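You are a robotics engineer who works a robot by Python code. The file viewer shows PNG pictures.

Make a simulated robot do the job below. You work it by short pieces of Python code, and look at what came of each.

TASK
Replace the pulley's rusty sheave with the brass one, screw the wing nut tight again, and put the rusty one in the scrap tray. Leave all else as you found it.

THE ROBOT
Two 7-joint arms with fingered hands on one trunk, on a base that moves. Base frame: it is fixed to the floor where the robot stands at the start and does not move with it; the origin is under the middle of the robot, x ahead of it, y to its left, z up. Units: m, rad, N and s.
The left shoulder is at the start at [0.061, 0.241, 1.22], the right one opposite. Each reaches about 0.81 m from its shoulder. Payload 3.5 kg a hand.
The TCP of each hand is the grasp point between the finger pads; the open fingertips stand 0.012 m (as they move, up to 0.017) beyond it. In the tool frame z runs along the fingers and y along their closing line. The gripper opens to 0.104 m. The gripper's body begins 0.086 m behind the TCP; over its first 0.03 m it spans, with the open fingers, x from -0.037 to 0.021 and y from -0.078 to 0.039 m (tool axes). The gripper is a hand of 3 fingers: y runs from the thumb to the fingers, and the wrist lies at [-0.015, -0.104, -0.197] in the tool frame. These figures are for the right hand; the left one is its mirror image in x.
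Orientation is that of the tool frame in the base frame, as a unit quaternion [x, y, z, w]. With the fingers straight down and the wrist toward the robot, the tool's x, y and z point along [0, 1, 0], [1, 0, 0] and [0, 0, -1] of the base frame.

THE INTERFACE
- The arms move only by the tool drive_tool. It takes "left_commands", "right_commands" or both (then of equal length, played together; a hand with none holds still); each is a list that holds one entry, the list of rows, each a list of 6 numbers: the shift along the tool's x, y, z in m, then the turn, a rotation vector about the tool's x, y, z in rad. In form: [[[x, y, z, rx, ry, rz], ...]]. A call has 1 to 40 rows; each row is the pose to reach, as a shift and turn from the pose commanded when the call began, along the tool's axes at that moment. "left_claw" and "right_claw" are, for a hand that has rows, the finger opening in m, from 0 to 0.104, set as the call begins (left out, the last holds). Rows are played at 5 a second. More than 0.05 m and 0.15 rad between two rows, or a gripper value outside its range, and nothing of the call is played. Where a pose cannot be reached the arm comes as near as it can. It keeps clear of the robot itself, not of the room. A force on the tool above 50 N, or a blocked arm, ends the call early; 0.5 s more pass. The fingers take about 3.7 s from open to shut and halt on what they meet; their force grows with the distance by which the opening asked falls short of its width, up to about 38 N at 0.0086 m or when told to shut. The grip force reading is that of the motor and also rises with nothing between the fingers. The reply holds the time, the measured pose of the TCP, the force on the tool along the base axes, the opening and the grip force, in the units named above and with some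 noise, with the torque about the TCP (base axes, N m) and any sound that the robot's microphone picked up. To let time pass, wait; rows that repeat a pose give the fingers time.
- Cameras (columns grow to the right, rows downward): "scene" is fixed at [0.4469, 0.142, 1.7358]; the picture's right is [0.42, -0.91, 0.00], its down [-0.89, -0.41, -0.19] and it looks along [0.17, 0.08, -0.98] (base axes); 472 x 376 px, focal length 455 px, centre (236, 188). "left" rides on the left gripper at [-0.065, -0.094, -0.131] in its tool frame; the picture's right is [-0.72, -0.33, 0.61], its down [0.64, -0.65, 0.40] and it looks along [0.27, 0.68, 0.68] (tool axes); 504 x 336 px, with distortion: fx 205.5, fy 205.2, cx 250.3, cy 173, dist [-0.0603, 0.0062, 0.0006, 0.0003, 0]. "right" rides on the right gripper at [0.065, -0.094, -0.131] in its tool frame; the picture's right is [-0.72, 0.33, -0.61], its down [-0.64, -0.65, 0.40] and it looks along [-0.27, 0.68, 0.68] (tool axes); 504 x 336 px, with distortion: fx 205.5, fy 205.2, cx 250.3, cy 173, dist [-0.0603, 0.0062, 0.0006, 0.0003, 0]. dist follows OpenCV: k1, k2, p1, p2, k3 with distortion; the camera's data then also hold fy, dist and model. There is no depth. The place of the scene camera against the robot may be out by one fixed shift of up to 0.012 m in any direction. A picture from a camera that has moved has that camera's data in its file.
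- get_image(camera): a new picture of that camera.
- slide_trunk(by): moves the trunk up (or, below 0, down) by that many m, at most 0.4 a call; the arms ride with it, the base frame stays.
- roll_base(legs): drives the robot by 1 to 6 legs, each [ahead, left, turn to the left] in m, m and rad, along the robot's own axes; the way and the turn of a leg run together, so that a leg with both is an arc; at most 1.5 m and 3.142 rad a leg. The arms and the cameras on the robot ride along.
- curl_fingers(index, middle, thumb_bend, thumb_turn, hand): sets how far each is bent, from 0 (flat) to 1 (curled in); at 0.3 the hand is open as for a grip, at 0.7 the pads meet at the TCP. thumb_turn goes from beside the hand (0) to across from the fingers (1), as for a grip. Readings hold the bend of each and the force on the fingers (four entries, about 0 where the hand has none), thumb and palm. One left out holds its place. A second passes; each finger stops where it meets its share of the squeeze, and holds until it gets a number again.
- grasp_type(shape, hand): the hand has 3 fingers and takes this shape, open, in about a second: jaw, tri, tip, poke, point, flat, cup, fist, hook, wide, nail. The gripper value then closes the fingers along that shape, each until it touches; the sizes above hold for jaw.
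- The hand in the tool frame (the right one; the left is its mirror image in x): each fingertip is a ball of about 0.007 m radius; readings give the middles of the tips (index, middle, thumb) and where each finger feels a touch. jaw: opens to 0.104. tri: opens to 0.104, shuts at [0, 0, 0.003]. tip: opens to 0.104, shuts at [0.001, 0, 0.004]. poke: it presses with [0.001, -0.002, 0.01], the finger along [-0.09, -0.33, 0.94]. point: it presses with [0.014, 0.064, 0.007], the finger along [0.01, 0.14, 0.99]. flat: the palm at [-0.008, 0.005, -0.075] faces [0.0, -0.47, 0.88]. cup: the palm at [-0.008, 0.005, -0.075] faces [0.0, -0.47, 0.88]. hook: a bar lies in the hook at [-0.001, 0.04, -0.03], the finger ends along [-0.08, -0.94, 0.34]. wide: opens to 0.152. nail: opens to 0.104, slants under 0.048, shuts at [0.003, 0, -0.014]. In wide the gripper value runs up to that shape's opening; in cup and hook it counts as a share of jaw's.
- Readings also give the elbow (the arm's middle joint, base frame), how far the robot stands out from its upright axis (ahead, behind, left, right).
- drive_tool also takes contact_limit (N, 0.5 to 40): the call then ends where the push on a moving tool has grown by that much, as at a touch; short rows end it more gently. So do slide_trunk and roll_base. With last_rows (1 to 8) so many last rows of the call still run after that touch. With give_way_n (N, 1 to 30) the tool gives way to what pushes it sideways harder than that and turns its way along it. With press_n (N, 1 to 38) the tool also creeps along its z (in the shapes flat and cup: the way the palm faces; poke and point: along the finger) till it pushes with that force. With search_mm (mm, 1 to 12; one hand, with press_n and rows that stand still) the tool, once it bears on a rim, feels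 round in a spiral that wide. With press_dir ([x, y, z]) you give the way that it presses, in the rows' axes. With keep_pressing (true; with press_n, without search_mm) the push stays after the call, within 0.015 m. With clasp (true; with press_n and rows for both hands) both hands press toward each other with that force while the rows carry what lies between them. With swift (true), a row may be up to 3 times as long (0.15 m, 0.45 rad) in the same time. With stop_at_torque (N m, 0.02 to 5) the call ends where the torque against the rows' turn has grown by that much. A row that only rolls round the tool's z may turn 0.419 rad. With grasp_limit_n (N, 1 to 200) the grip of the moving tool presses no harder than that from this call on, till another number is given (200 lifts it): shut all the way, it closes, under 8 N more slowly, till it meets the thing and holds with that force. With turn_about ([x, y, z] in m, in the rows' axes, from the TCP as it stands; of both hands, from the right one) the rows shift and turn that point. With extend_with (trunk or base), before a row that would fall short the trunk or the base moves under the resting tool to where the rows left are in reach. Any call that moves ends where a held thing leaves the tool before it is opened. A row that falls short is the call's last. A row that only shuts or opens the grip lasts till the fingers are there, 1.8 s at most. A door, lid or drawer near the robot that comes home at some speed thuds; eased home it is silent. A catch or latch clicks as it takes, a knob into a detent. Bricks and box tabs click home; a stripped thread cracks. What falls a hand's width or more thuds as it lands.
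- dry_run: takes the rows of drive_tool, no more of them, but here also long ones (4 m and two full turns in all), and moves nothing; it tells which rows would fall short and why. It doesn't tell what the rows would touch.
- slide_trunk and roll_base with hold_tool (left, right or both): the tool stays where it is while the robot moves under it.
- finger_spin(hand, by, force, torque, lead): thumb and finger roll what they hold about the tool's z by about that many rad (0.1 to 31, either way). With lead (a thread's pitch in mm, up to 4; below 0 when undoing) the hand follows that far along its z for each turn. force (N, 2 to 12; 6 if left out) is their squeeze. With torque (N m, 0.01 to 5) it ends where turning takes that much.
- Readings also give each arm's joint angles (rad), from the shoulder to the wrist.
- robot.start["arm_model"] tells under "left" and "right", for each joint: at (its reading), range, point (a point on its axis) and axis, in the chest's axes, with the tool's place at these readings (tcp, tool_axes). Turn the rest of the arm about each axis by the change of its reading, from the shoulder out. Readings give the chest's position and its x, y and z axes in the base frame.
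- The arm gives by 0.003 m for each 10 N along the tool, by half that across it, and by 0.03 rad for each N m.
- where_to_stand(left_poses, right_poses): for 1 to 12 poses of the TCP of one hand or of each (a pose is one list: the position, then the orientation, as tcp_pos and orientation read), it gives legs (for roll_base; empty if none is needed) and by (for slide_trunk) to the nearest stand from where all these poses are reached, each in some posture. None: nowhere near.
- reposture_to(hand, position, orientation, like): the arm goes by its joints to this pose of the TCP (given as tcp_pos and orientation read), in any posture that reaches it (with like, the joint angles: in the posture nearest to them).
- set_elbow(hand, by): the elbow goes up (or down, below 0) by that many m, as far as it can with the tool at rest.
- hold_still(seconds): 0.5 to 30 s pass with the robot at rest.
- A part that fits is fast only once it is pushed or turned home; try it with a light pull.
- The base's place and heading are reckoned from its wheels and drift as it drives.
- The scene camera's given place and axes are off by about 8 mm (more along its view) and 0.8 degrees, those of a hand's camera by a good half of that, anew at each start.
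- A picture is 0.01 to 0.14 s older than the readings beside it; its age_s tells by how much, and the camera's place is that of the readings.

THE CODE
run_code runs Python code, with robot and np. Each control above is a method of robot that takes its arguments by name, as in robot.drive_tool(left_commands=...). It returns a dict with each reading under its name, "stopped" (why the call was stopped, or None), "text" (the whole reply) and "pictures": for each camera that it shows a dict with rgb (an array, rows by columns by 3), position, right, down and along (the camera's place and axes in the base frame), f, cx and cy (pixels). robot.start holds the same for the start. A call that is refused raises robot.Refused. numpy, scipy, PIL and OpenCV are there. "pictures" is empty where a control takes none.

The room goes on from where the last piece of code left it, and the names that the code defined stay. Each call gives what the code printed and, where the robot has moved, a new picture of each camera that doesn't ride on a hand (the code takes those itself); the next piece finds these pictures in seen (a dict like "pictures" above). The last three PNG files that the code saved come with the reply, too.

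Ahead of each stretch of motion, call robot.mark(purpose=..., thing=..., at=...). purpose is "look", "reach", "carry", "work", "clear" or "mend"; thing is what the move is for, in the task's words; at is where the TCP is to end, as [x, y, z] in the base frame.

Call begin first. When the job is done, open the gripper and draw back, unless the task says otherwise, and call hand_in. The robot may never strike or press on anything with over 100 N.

Request:
begin()

```text
The code runs in /workdir/runs/start0.
t: 0.0
left_tcp_pos: [0.417, 0.3701, 1.0694]
left_orientation: [0.707, 0.707, 0.0, 0.0]
left_contact_force: [-0.5, 0.0, -0.1]
left_moment: [0.01, 0.02, 0.01]
left_finger_gap: 0.1036
left_grip_force: 0.0
left_shape: jaw
left_bend: [0.3, 0.3, 0.3, 0.97]
left_finger forces: [0.0, 0.1, 0.1, 0.0, 0.0, 0.1]
left_fingertips: [[-0.0059, 0.0586, 0.0027], [0.011, 0.0582, 0.0044], [-0.0001, -0.0591, 0.0022]]
left_joint angles: [0.393, 1.124, 0.161, 2.285, 1.101, -1.667, 0.571]
left_elbow: [0.1219, 0.5134, 1.1057]
right_tcp_pos: [0.5127, -0.0398, 1.03]
right_orientation: [0.707, 0.707, 0.0, 0.0]
right_contact_force: [0.3, 0.1, 1.4]
right_moment: [0.01, -0.02, 0.04]
right_finger_gap: 0.1036
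right_grip_force: 0.1
right_shape: jaw
right_bend: [0.3, 0.3, 0.3, 0.97]
right_finger forces: [0.0, 0.1, 0.0, 0.1, 0.0, 0.1]
right_fingertips: [[0.0062, 0.0572, 0.0025], [-0.0106, 0.0588, 0.0037], [-0.0003, -0.0591, 0.0015]]
right_joint angles: [0.937, -0.007, -0.649, 1.859, 0.112, -2.002, 0.688]
right_elbow: [0.2971, -0.2202, 1.0269]
trunk travel left (down, up): [-0.316, 0.438]
robot x, y, heading: [-0.0002, -0.001, 0.003]
stands out: [0.589, 0.24, 0.591, 0.304]
chest position: [0.0411, 0.0002, 1.2221]
chest axes: [[0.9934, 0.0, -0.1148], [0.0, 1.0, 0.0], [0.1148, 0.0, 0.9934]]
at 0 s; pictures: scene
```

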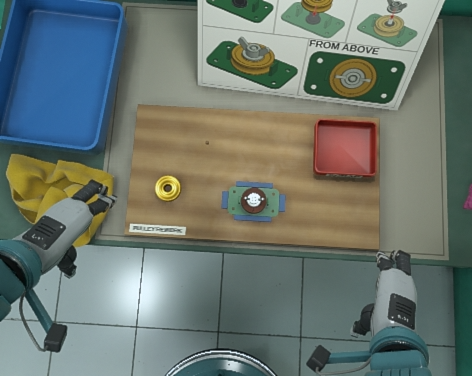

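```python
from PIL import Image
import json
print(robot.start.keys())
print(robot.start['arm_model'])
P=robot.start['pictures']['scene']
print({k:v for k,v in P.items() if k!='rgb'})
im=Image.fromarray(P['rgb']); im.resize((472*3,376*3),Image.LANCZOS).save('scene.png')
for c in ['left','right']:
    r=robot.get_image(camera=c)
    p=r['pictures'][c]
    print({k:v for k,v in p.items() if k!='rgb'})
    Image.fromarray(p['rgb']).resize((1008,672),Image.LANCZOS).save(c+'.png')
```

```text
dict_keys(['stopped', 'text', 't', 'left_tcp_pos', 'left_orientation', 'left_contact_force', 'left_moment', 'left_finger_gap', 'left_grip_force', 'left_shape', 'left_bend', 'left_finger forces', 'left_fingertips', 'left_joint angles', 'left_elbow', 'right_tcp_pos', 'right_orientation', 'right_contact_force', 'right_moment', 'right_finger_gap', 'right_grip_force', 'right_shape', 'right_bend', 'right_finger forces', 'right_fingertips', 'right_joint angles', 'right_elbow', 'trunk travel left (down, up)', 'robot x, y, heading', 'stands out', 'chest position', 'chest axes', 'pictures', 'arm_model'])
{'left': {'at': [0.392, 1.12364, 0.1604, 2.28376, 1.10165, -1.66731, 0.57055], 'range': [[-1.15192, 2.96706], [-0.40143, 2.56563], [-2.56563, 2.56563], [0.03491, 2.51327], [-2.86234, 2.86234], [-2.00713, 2.00713], [-3.00197, 3.00197]], 'point': [[0.02, 0.1735, 0.0], [0.02, 0.2405, 0.0], [0.0349, 0.3221, -0.0362], [0.0945, 0.5145, -0.1058], [0.1623, 0.4875, -0.0473], [0.2646, 0.3857, 0.0753], [0.3025, 0.3857, 0.0354]], 'axis': [[0.0, -1.0, 0.0], [0.9241, 0.0, 0.3821], [-0.1652, -0.9017, 0.3996], [0.4877, -0.4268, -0.7615], [-0.5404, 0.5375, -0.6474], [-0.3911, -0.8416, -0.3724], [-0.6895, -0.0001, 0.7243]], 'slides': [False, False, False, False, False, False, False], 'tcp': [0.391, 0.3706, -0.1087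], 'tool_axes': [[-0.0001, 1.0, 0.0], [0.9934, 0.0001, 0.1148], [0.1148, 0.0, -0.9934]]}, 'right': {'at': [0.93689, -0.00681, -0.64856, 1.85825, 0.111, -2.00119, 0.68749], 'range': [[-1.15192, 2.96706], [-0.40143, 2.56563], [-2.56563, 2.56563], [0.03491, 2.51327], [-2.86234, 2.86234], [-2.00713, 2.00713], [-3.00197, 3.00197]], 'point': [[0.02, -0.1735, 0.0], [0.02, -0.2405, 0.0], [0.0929, -0.2399, -0.0536], [0.2765, -0.2211, -0.1601], [0.3222, -0.1646, -0.1011], [0.364, -0.0553, 0.0477], [0.4019, -0.0553, 0.0078]], 'axis': [[0.0, -1.0, 0.0], [-0.5922, 0.0, -0.8058], [0.8057, 0.0069, -0.5922], [0.3621, -0.797, 0.4834], [0.221, 0.5772, 0.7861], [0.4602, -0.7724, 0.4378], [0.6893, 0.0001, -0.7245]], 'slides': [False, False, False, False, False, False, False], 'tcp': [0.4903, -0.0402, -0.1363], 'tool_axes': [[-0.0007, 1.0, -0.0005], [0.9934, 0.0007, 0.1145], [0.1145, -0.0005, -0.9934]]}}
{'position': array([0.4469, 0.142 , 1.7358]), 'right': array([ 0.419, -0.908,  0.   ]), 'down': array([-0.8922, -0.4117, -0.1858]), 'along': array([ 0.1687,  0.0779, -0.9826]), 'f': 454.8, 'cx': 236.0, 'cy': 188.0, 'age_s': 0.047}
{'position': array([0.3236, 0.3059, 1.1992]), 'right': array([-0.3258, -0.7185, -0.6144]), 'down': array([-0.6524,  0.6413, -0.404 ]), 'along': array([ 0.6843,  0.2692, -0.6777]), 'f': 205.5, 'cx': 250.3, 'cy': 173.0, 'fy': 205.2, 'dist': array([-0.0603,  0.0062,  0.0006,  0.0003,  0.    ]), 'model': 'radial', 'age_s': 0.051}
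{'position': array([0.4194, 0.0252, 1.1623]), 'right': array([ 0.3257, -0.7194,  0.6135]), 'down': array([-0.6525, -0.6406, -0.4048]), 'along': array([ 0.6843, -0.2685, -0.6781]), 'f': 205.5, 'cx': 250.3, 'cy': 173.0, 'fy': 205.2, 'dist': array([-0.0603,  0.0062,  0.0006,  0.0003,  0.    ]), 'model': 'radial', 'age_s': 0.044}
at 0 s; pictures: scene.png, left.png, right.png
```

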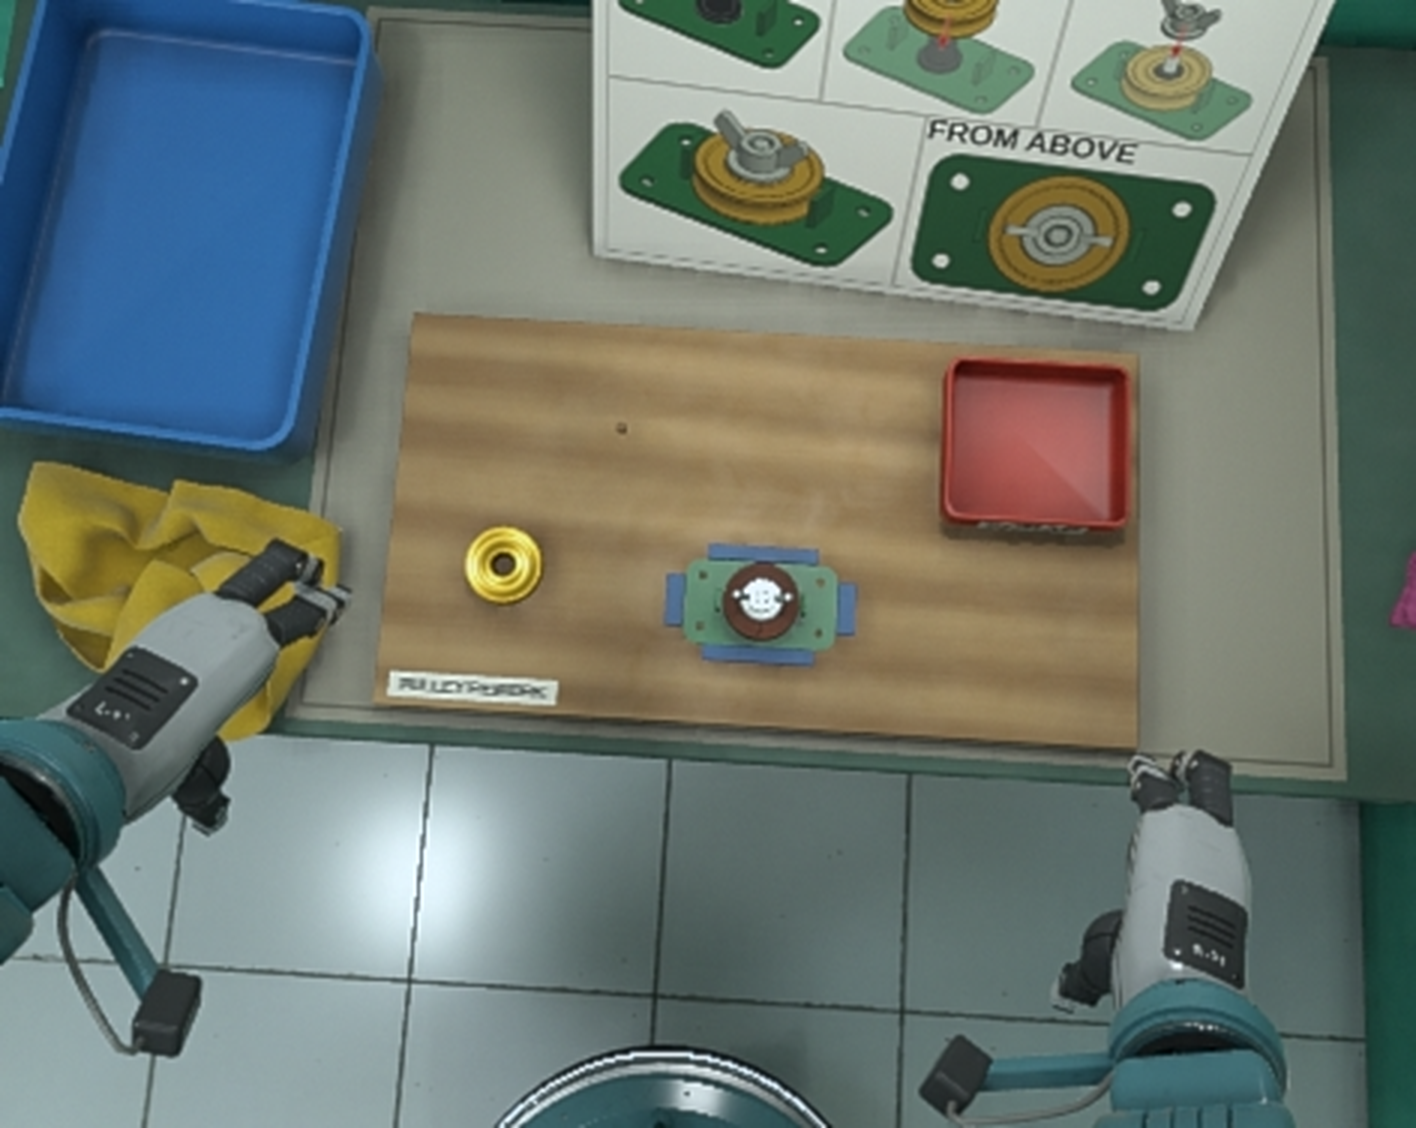

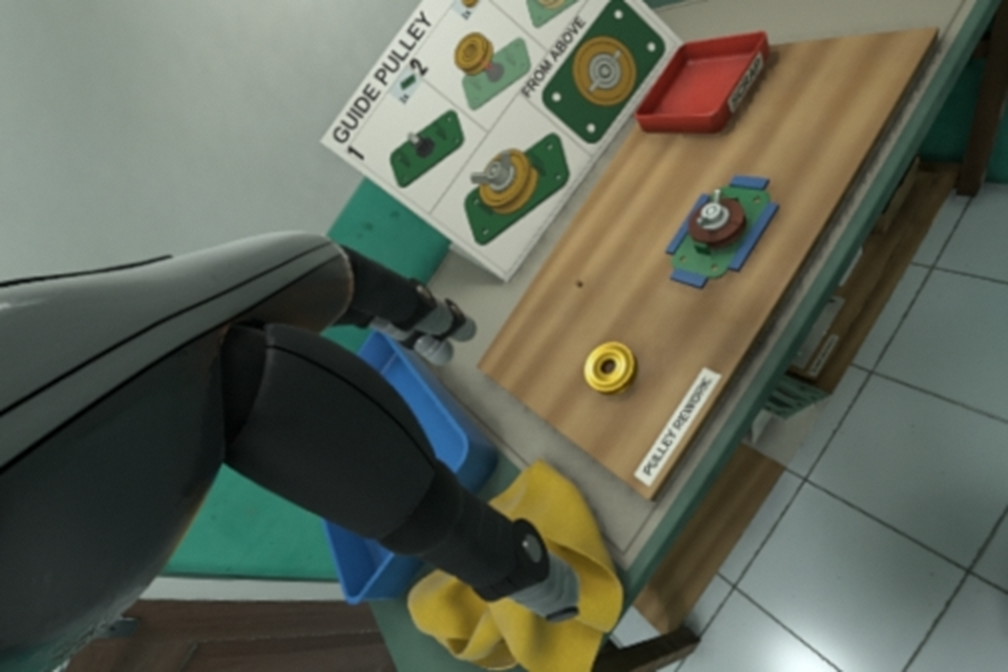

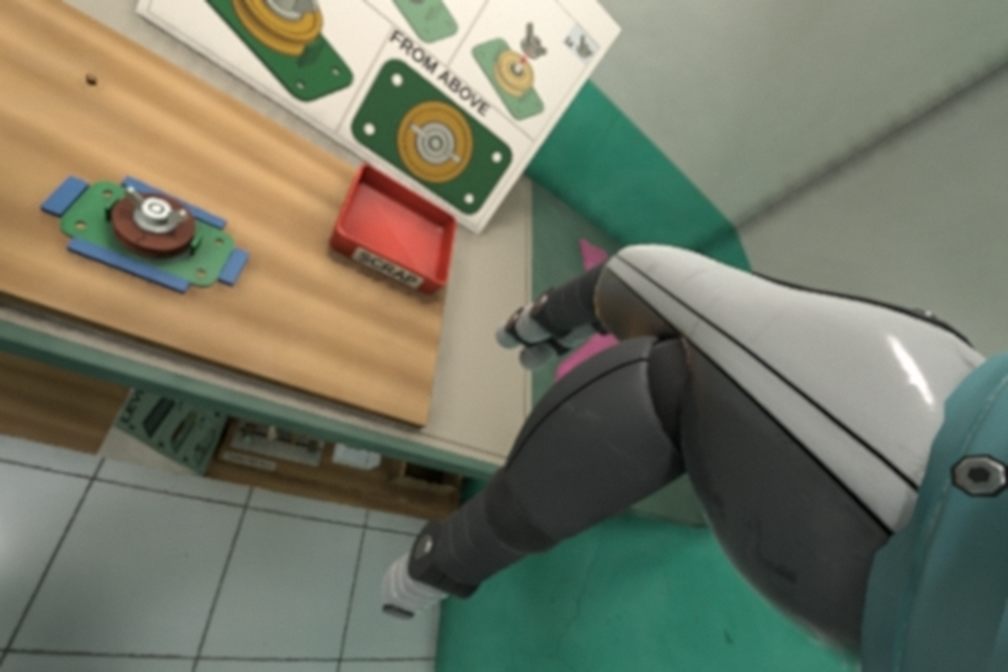

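```python
import cv2
from scipy.spatial.transform import Rotation as Rot
def grab(c,n=6):
    ims=[];ps=[]
    for i in range(n):
        p=robot.get_image(camera=c)['pictures'][c]; ims.append(p['rgb'].astype(float)); ps.append(p)
    p=dict(ps[-1]); p['rgb']=np.mean(ims,0)
    for k in ['position','right','down','along']:
        p[k]=np.mean([q[k] for q in ps],0)
    return p
def crop(p,x0,y0,x1,y1,s,name=None,grid=10,gamma=1.0):
    a=np.clip(p['rgb'],0,255)
    a=(255*(a/255)**gamma).astype(np.float32)
    M=np.array([[s,0,-(x0)*s],[0,s,-(y0)*s]],float)
    o=cv2.warpAffine(a,M,((x1-x0)*s,(y1-y0)*s),flags=cv2.INTER_CUBIC)
    o=np.clip(o,0,255).astype(np.uint8).copy()
    if grid:
        for x in range((x0//grid+1)*grid,x1,grid):
            cv2.line(o,((x-x0)*s,0),((x-x0)*s,8),(255,255,0),1); cv2.putText(o,str(x),((x-x0)*s-12,20),0,0.4,(255,255,0),1)
        for y in range((y0//grid+1)*grid,y1,grid):
            cv2.line(o,(0,(y-y0)*s),(8,(y-y0)*s),(255,255,0),1); cv2.putText(o,str(y),(10,(y-y0)*s+4),0,0.4,(255,255,0),1)
    if name: Image.fromarray(o).save(name)
    return o
def KD(p):
    K=np.array([[p['f'],0,p['cx']],[0,p.get('fy',p['f']),p['cy']],[0,0,1.]])
    return K,np.array(p.get('dist',np.zeros(5)),float)
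def Rcam(p): return np.array([p['right'],p['down'],p['along']]).T
def ray(p,u,v):
    K,D=KD(p)
    x=cv2.undistortPoints(np.array([[[u,v]]],float),K,D)[0,0]
    d=Rcam(p)@np.array([x[0],x[1],1]); return np.array(p['position']),d/np.linalg.norm(d)
def proj(p,X):
    K,D=KD(p); X=np.atleast_2d(X).astype(float)
    Xc=(X-p['position'])@Rcam(p)
    return cv2.projectPoints(Xc,np.zeros(3),np.zeros(3),K,D)[0][:,0]
def onz(p,u,v,z):
    o,d=ray(p,u,v); return o+d*(z-o[2])/d[2]
def tri(obs):
    A=np.zeros((3,3));b=np.zeros(3);rs=[ray(*o) for o in obs]
    for o,d in rs:
        M=np.eye(3)-np.outer(d,d);A+=M;b+=M@o
    X=np.linalg.solve(A,b)
    return X,[round(float(np.linalg.norm(np.cross(X-o,d))),4) for o,d in rs]
S0=grab('scene',10);L0=grab('left',10);R0=grab('right',10)
crop(S0,145,160,305,240,8,'a.png');crop(L0,280,70,410,210,8,'b.png');crop(R0,10,70,140,160,9,'c.png')
print(robot.get_image(camera='scene')['text'])
```

```text
taken
at 0 s; pictures: a.png, b.png, c.png
```

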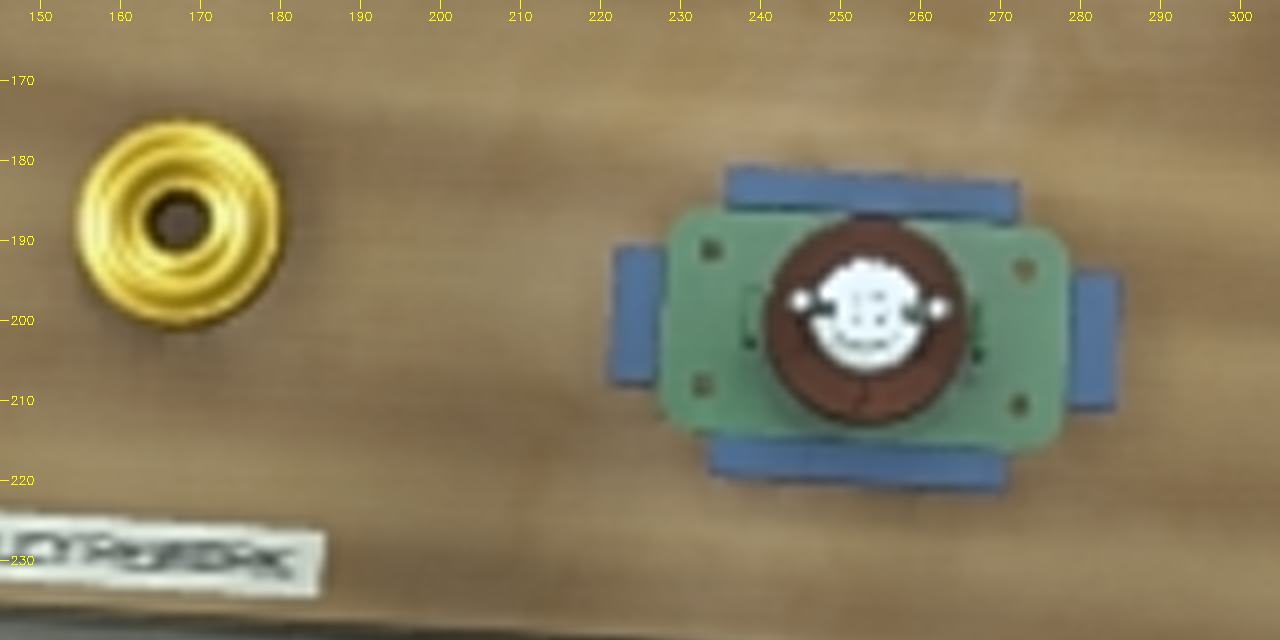

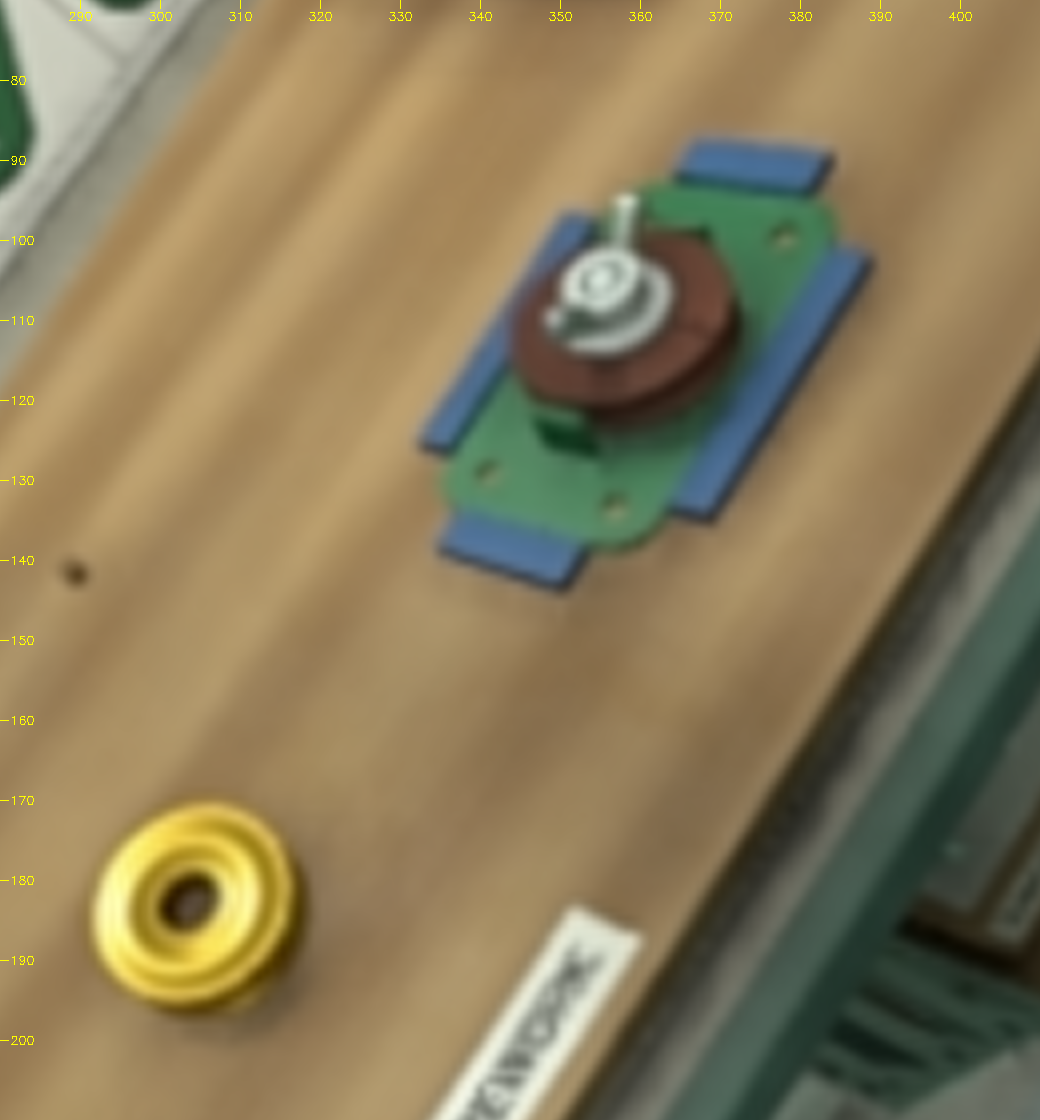

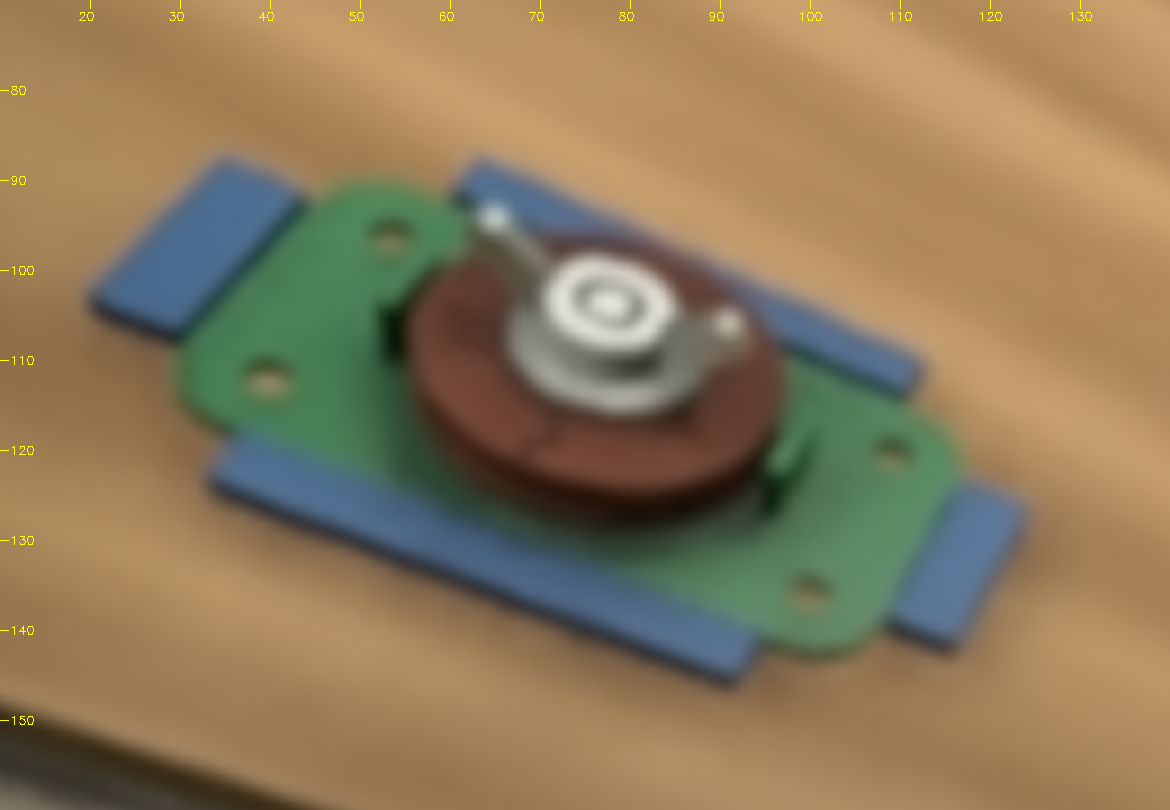

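```python
def s_(x,y): return (145+x/8,160+y/8)
def l_(x,y): return (280+x/8,70+y/8)
def r_(x,y): return (10+x/9,70+y/9)
F={ 'hFL':(s_(711,250),l_(487,472),r_(391,237)),
'hNL':(s_(703,386),l_(614,506),r_(268,379)),
'hNR':(s_(1019,405),l_(783,238),r_(810,592)),
'hFR':(s_(1024,269),None,r_(892,452)),
'wL':(s_(801,300),l_(555,318),r_(495,217)),
'wR':(s_(938,308),l_(627,203),r_(729,323)),
'top':(s_(868,307),l_(601,278),r_(609,303)),
'brass':(s_(180,221),l_(191,901),None),
'knot':((622/3-.33,428/3-.33),l_(75,573),(91/2-.25,79/2-.25)),
'bl_nl':(s_(611,382),l_(565,585),r_(90,298)),
'bl_fl':(s_(615,246),l_(438,547),r_(226,156)),
'bn_l':(s_(708,473),l_(712,517),r_(208,479)),
'bn_r':(s_(1005,490),l_(872,256),r_(738,677)),
'br_n':(s_(1116,410),l_(833,151),r_(955,643)),
'br_f':(s_(1120,272),l_(696,138),r_(1028,508)),
}
for k,v in F.items():
    obs=[(p,*o) for p,o in zip([S0,L0,R0],v) if o]
    X,e=tri(obs); print(k,X.round(4),e, tri(obs[1:])[0].round(4) if len(obs)==3 else '')
crop(S0,190,0,450,115,5,'a.png',grid=0);crop(L0,155,0,345,145,7,'b.png',grid=0);crop(R0,60,0,320,150,5,'c.png',grid=0)
```

```text
hFL [0.5914 0.222  0.8507] [0.0087, 0.0089, 0.0052] [0.5932 0.2275 0.8482]
hNL [0.5602 0.2097 0.8505] [0.0089, 0.0088, 0.0047] [0.5619 0.2152 0.8479]
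hNR [0.5883 0.1383 0.8505] [0.0099, 0.0083, 0.0059] [0.5889 0.1439 0.8497]
hFR [0.613  0.1456 0.8592] [0.0064, 0.0064] 
wL [0.584  0.1949 0.8873] [0.009, 0.0087, 0.0048] [0.586  0.2004 0.885 ]
wR [0.5958 0.1652 0.8871] [0.0095, 0.0088, 0.0055] [0.5973 0.1707 0.8854]
top [0.5898 0.18   0.8803] [0.0089, 0.0085, 0.0056] [0.5909 0.1852 0.8788]
brass [0.5427 0.341  0.8648] [0.0083, 0.0083] 
knot [0.6593 0.3137 0.8508] [0.0089, 0.0097, 0.005] [0.6634 0.3208 0.8463]
bl_nl [0.5516 0.2304 0.8521] [0.0088, 0.0085, 0.0038] [0.5537 0.2362 0.849 ]
bl_fl [0.5826 0.2433 0.8525] [0.0082, 0.0086, 0.0041] [0.5851 0.2488 0.8491]
bn_l [0.5413 0.1992 0.8517] [0.0086, 0.008, 0.0039] [0.5429 0.2044 0.8493]
bn_r [0.5677 0.1328 0.852 ] [0.0098, 0.0078, 0.0055] [0.5681 0.1383 0.8513]
br_n [0.5964 0.1167 0.8532] [0.0102, 0.008, 0.0066] [0.5961 0.1224 0.8535]
br_f [0.628  0.129  0.8522] [0.0097, 0.0081, 0.0071] [0.6274 0.1344 0.8526]
at 0 s; pictures: a.png, b.png, c.png
```

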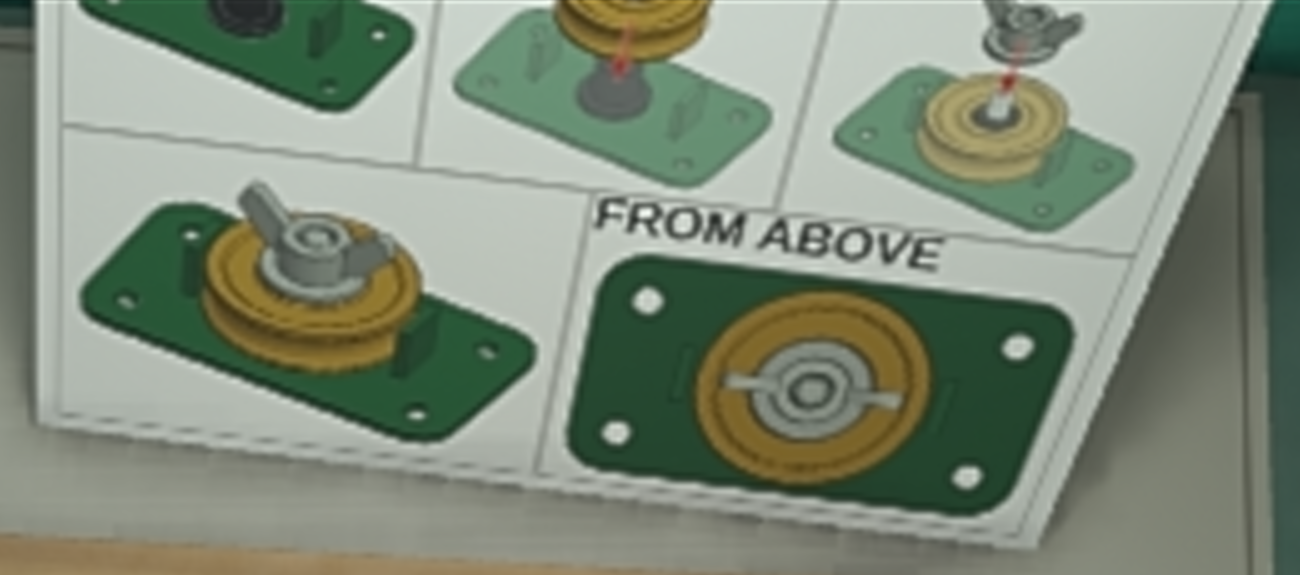

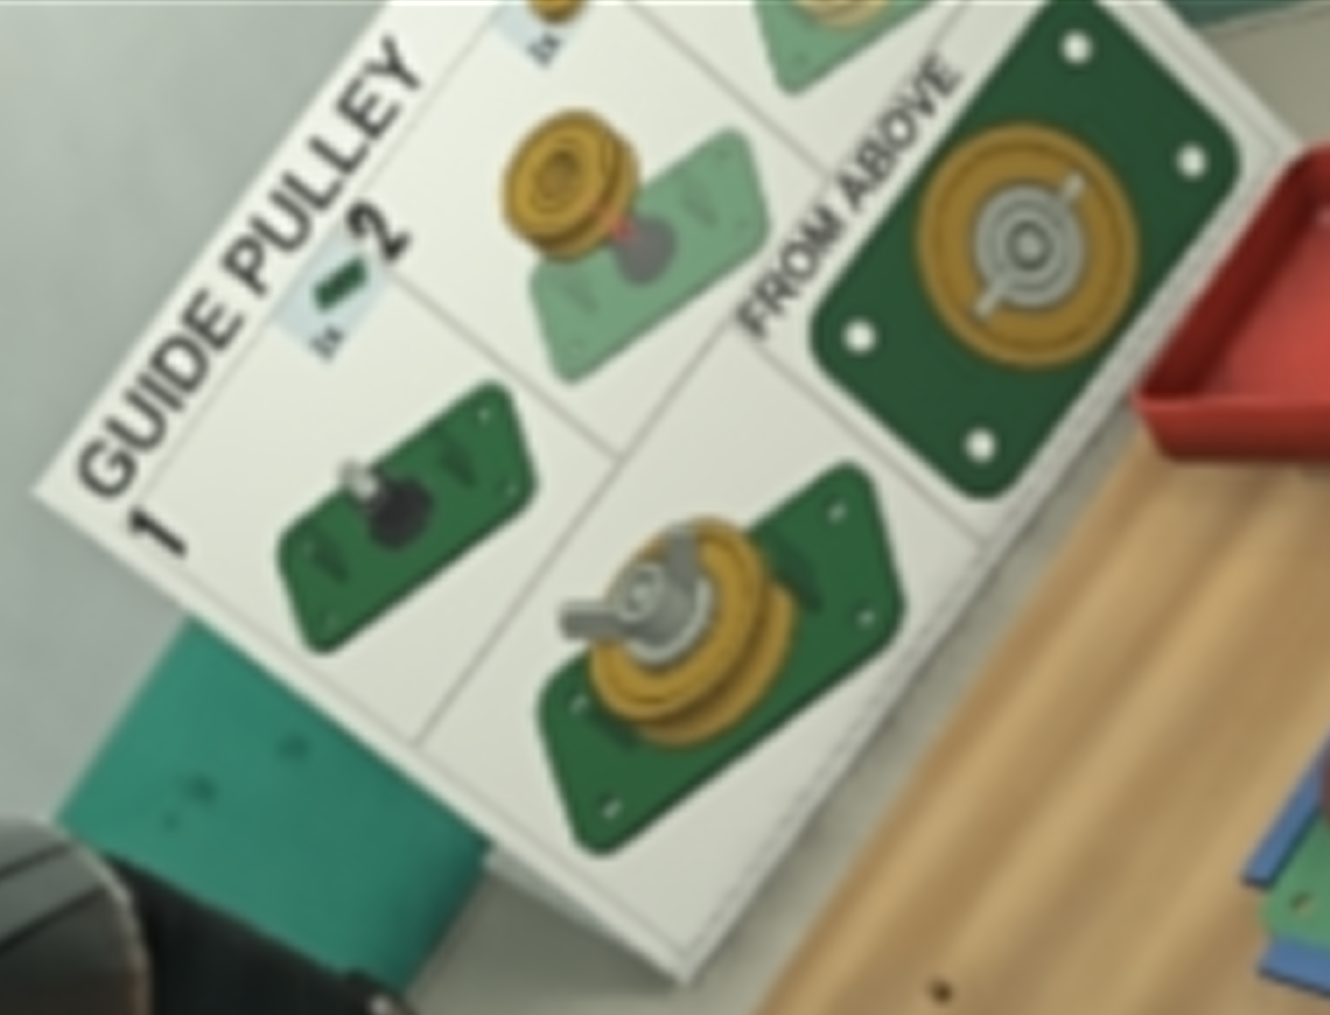

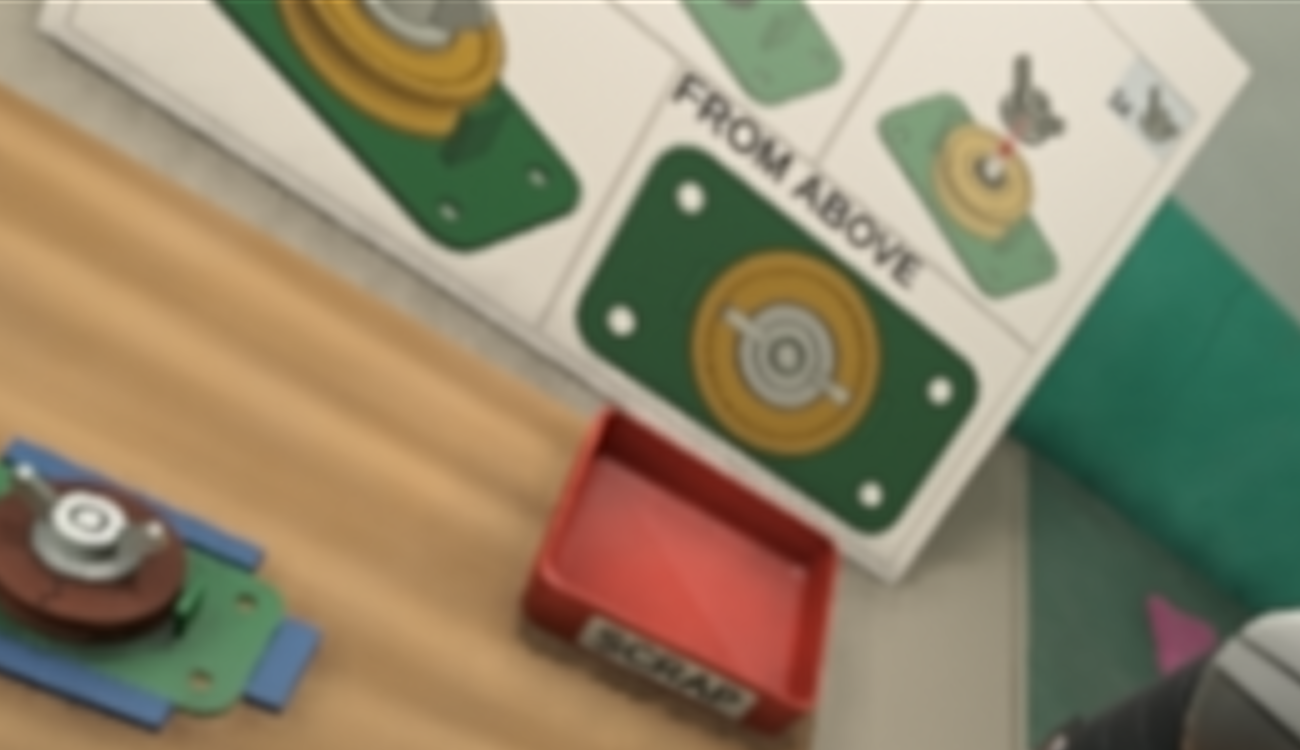

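```python
crop(S0,0,0,472,376,3,'a.png',grid=20);crop(L0,150,0,504,336,4,'b.png',grid=20);crop(R0,0,0,330,336,4,'c.png',grid=20)
st=robot.start
def Rdown(yaw): return Rot.from_euler('z',yaw)*Rot.from_matrix(np.array([[0,1,0],[1,0,0],[0,0,-1.]]).T)
def pose(p,yaw): return list(map(float,p))+list(map(float,Rdown(yaw).as_quat()))
a=np.radians(21.5)
for Lp,Rp in [([pose([.59,.183,.88],a+d) for d in np.radians([-135,-90,-45,0,45])],[pose([.59,.183,.86],a),pose([.745,.04,.87],a),pose([.543,.345,.86],a+.5)]),
              ([pose([.59,.183,.88],a+d) for d in np.radians([-90,-45,0,45,90])],[pose([.59,.183,.86],a),pose([.745,.04,.87],a),pose([.543,.345,.86],a+.5)]),
              ([pose([.59,.183,.86],a),pose([.745,.04,.87],a-.5),pose([.543,.345,.86],a)],[pose([.59,.183,.88],a+d) for d in np.radians([-45,0,45,90,135])])]:
    print(robot.where_to_stand(left_poses=Lp,right_poses=Rp)['text'])
```

```text
legs: [[0.225, 0.15, 0.0]]
by: 0.0
legs: [[0.15, 0.075, 0.0]]
by: -0.2
legs: [[0.3, -0.075, 0.0], [0.0, 0.0, 0.524]]
by: 0.0
at 0 s; pictures: scene, a.png, b.png, c.png
```

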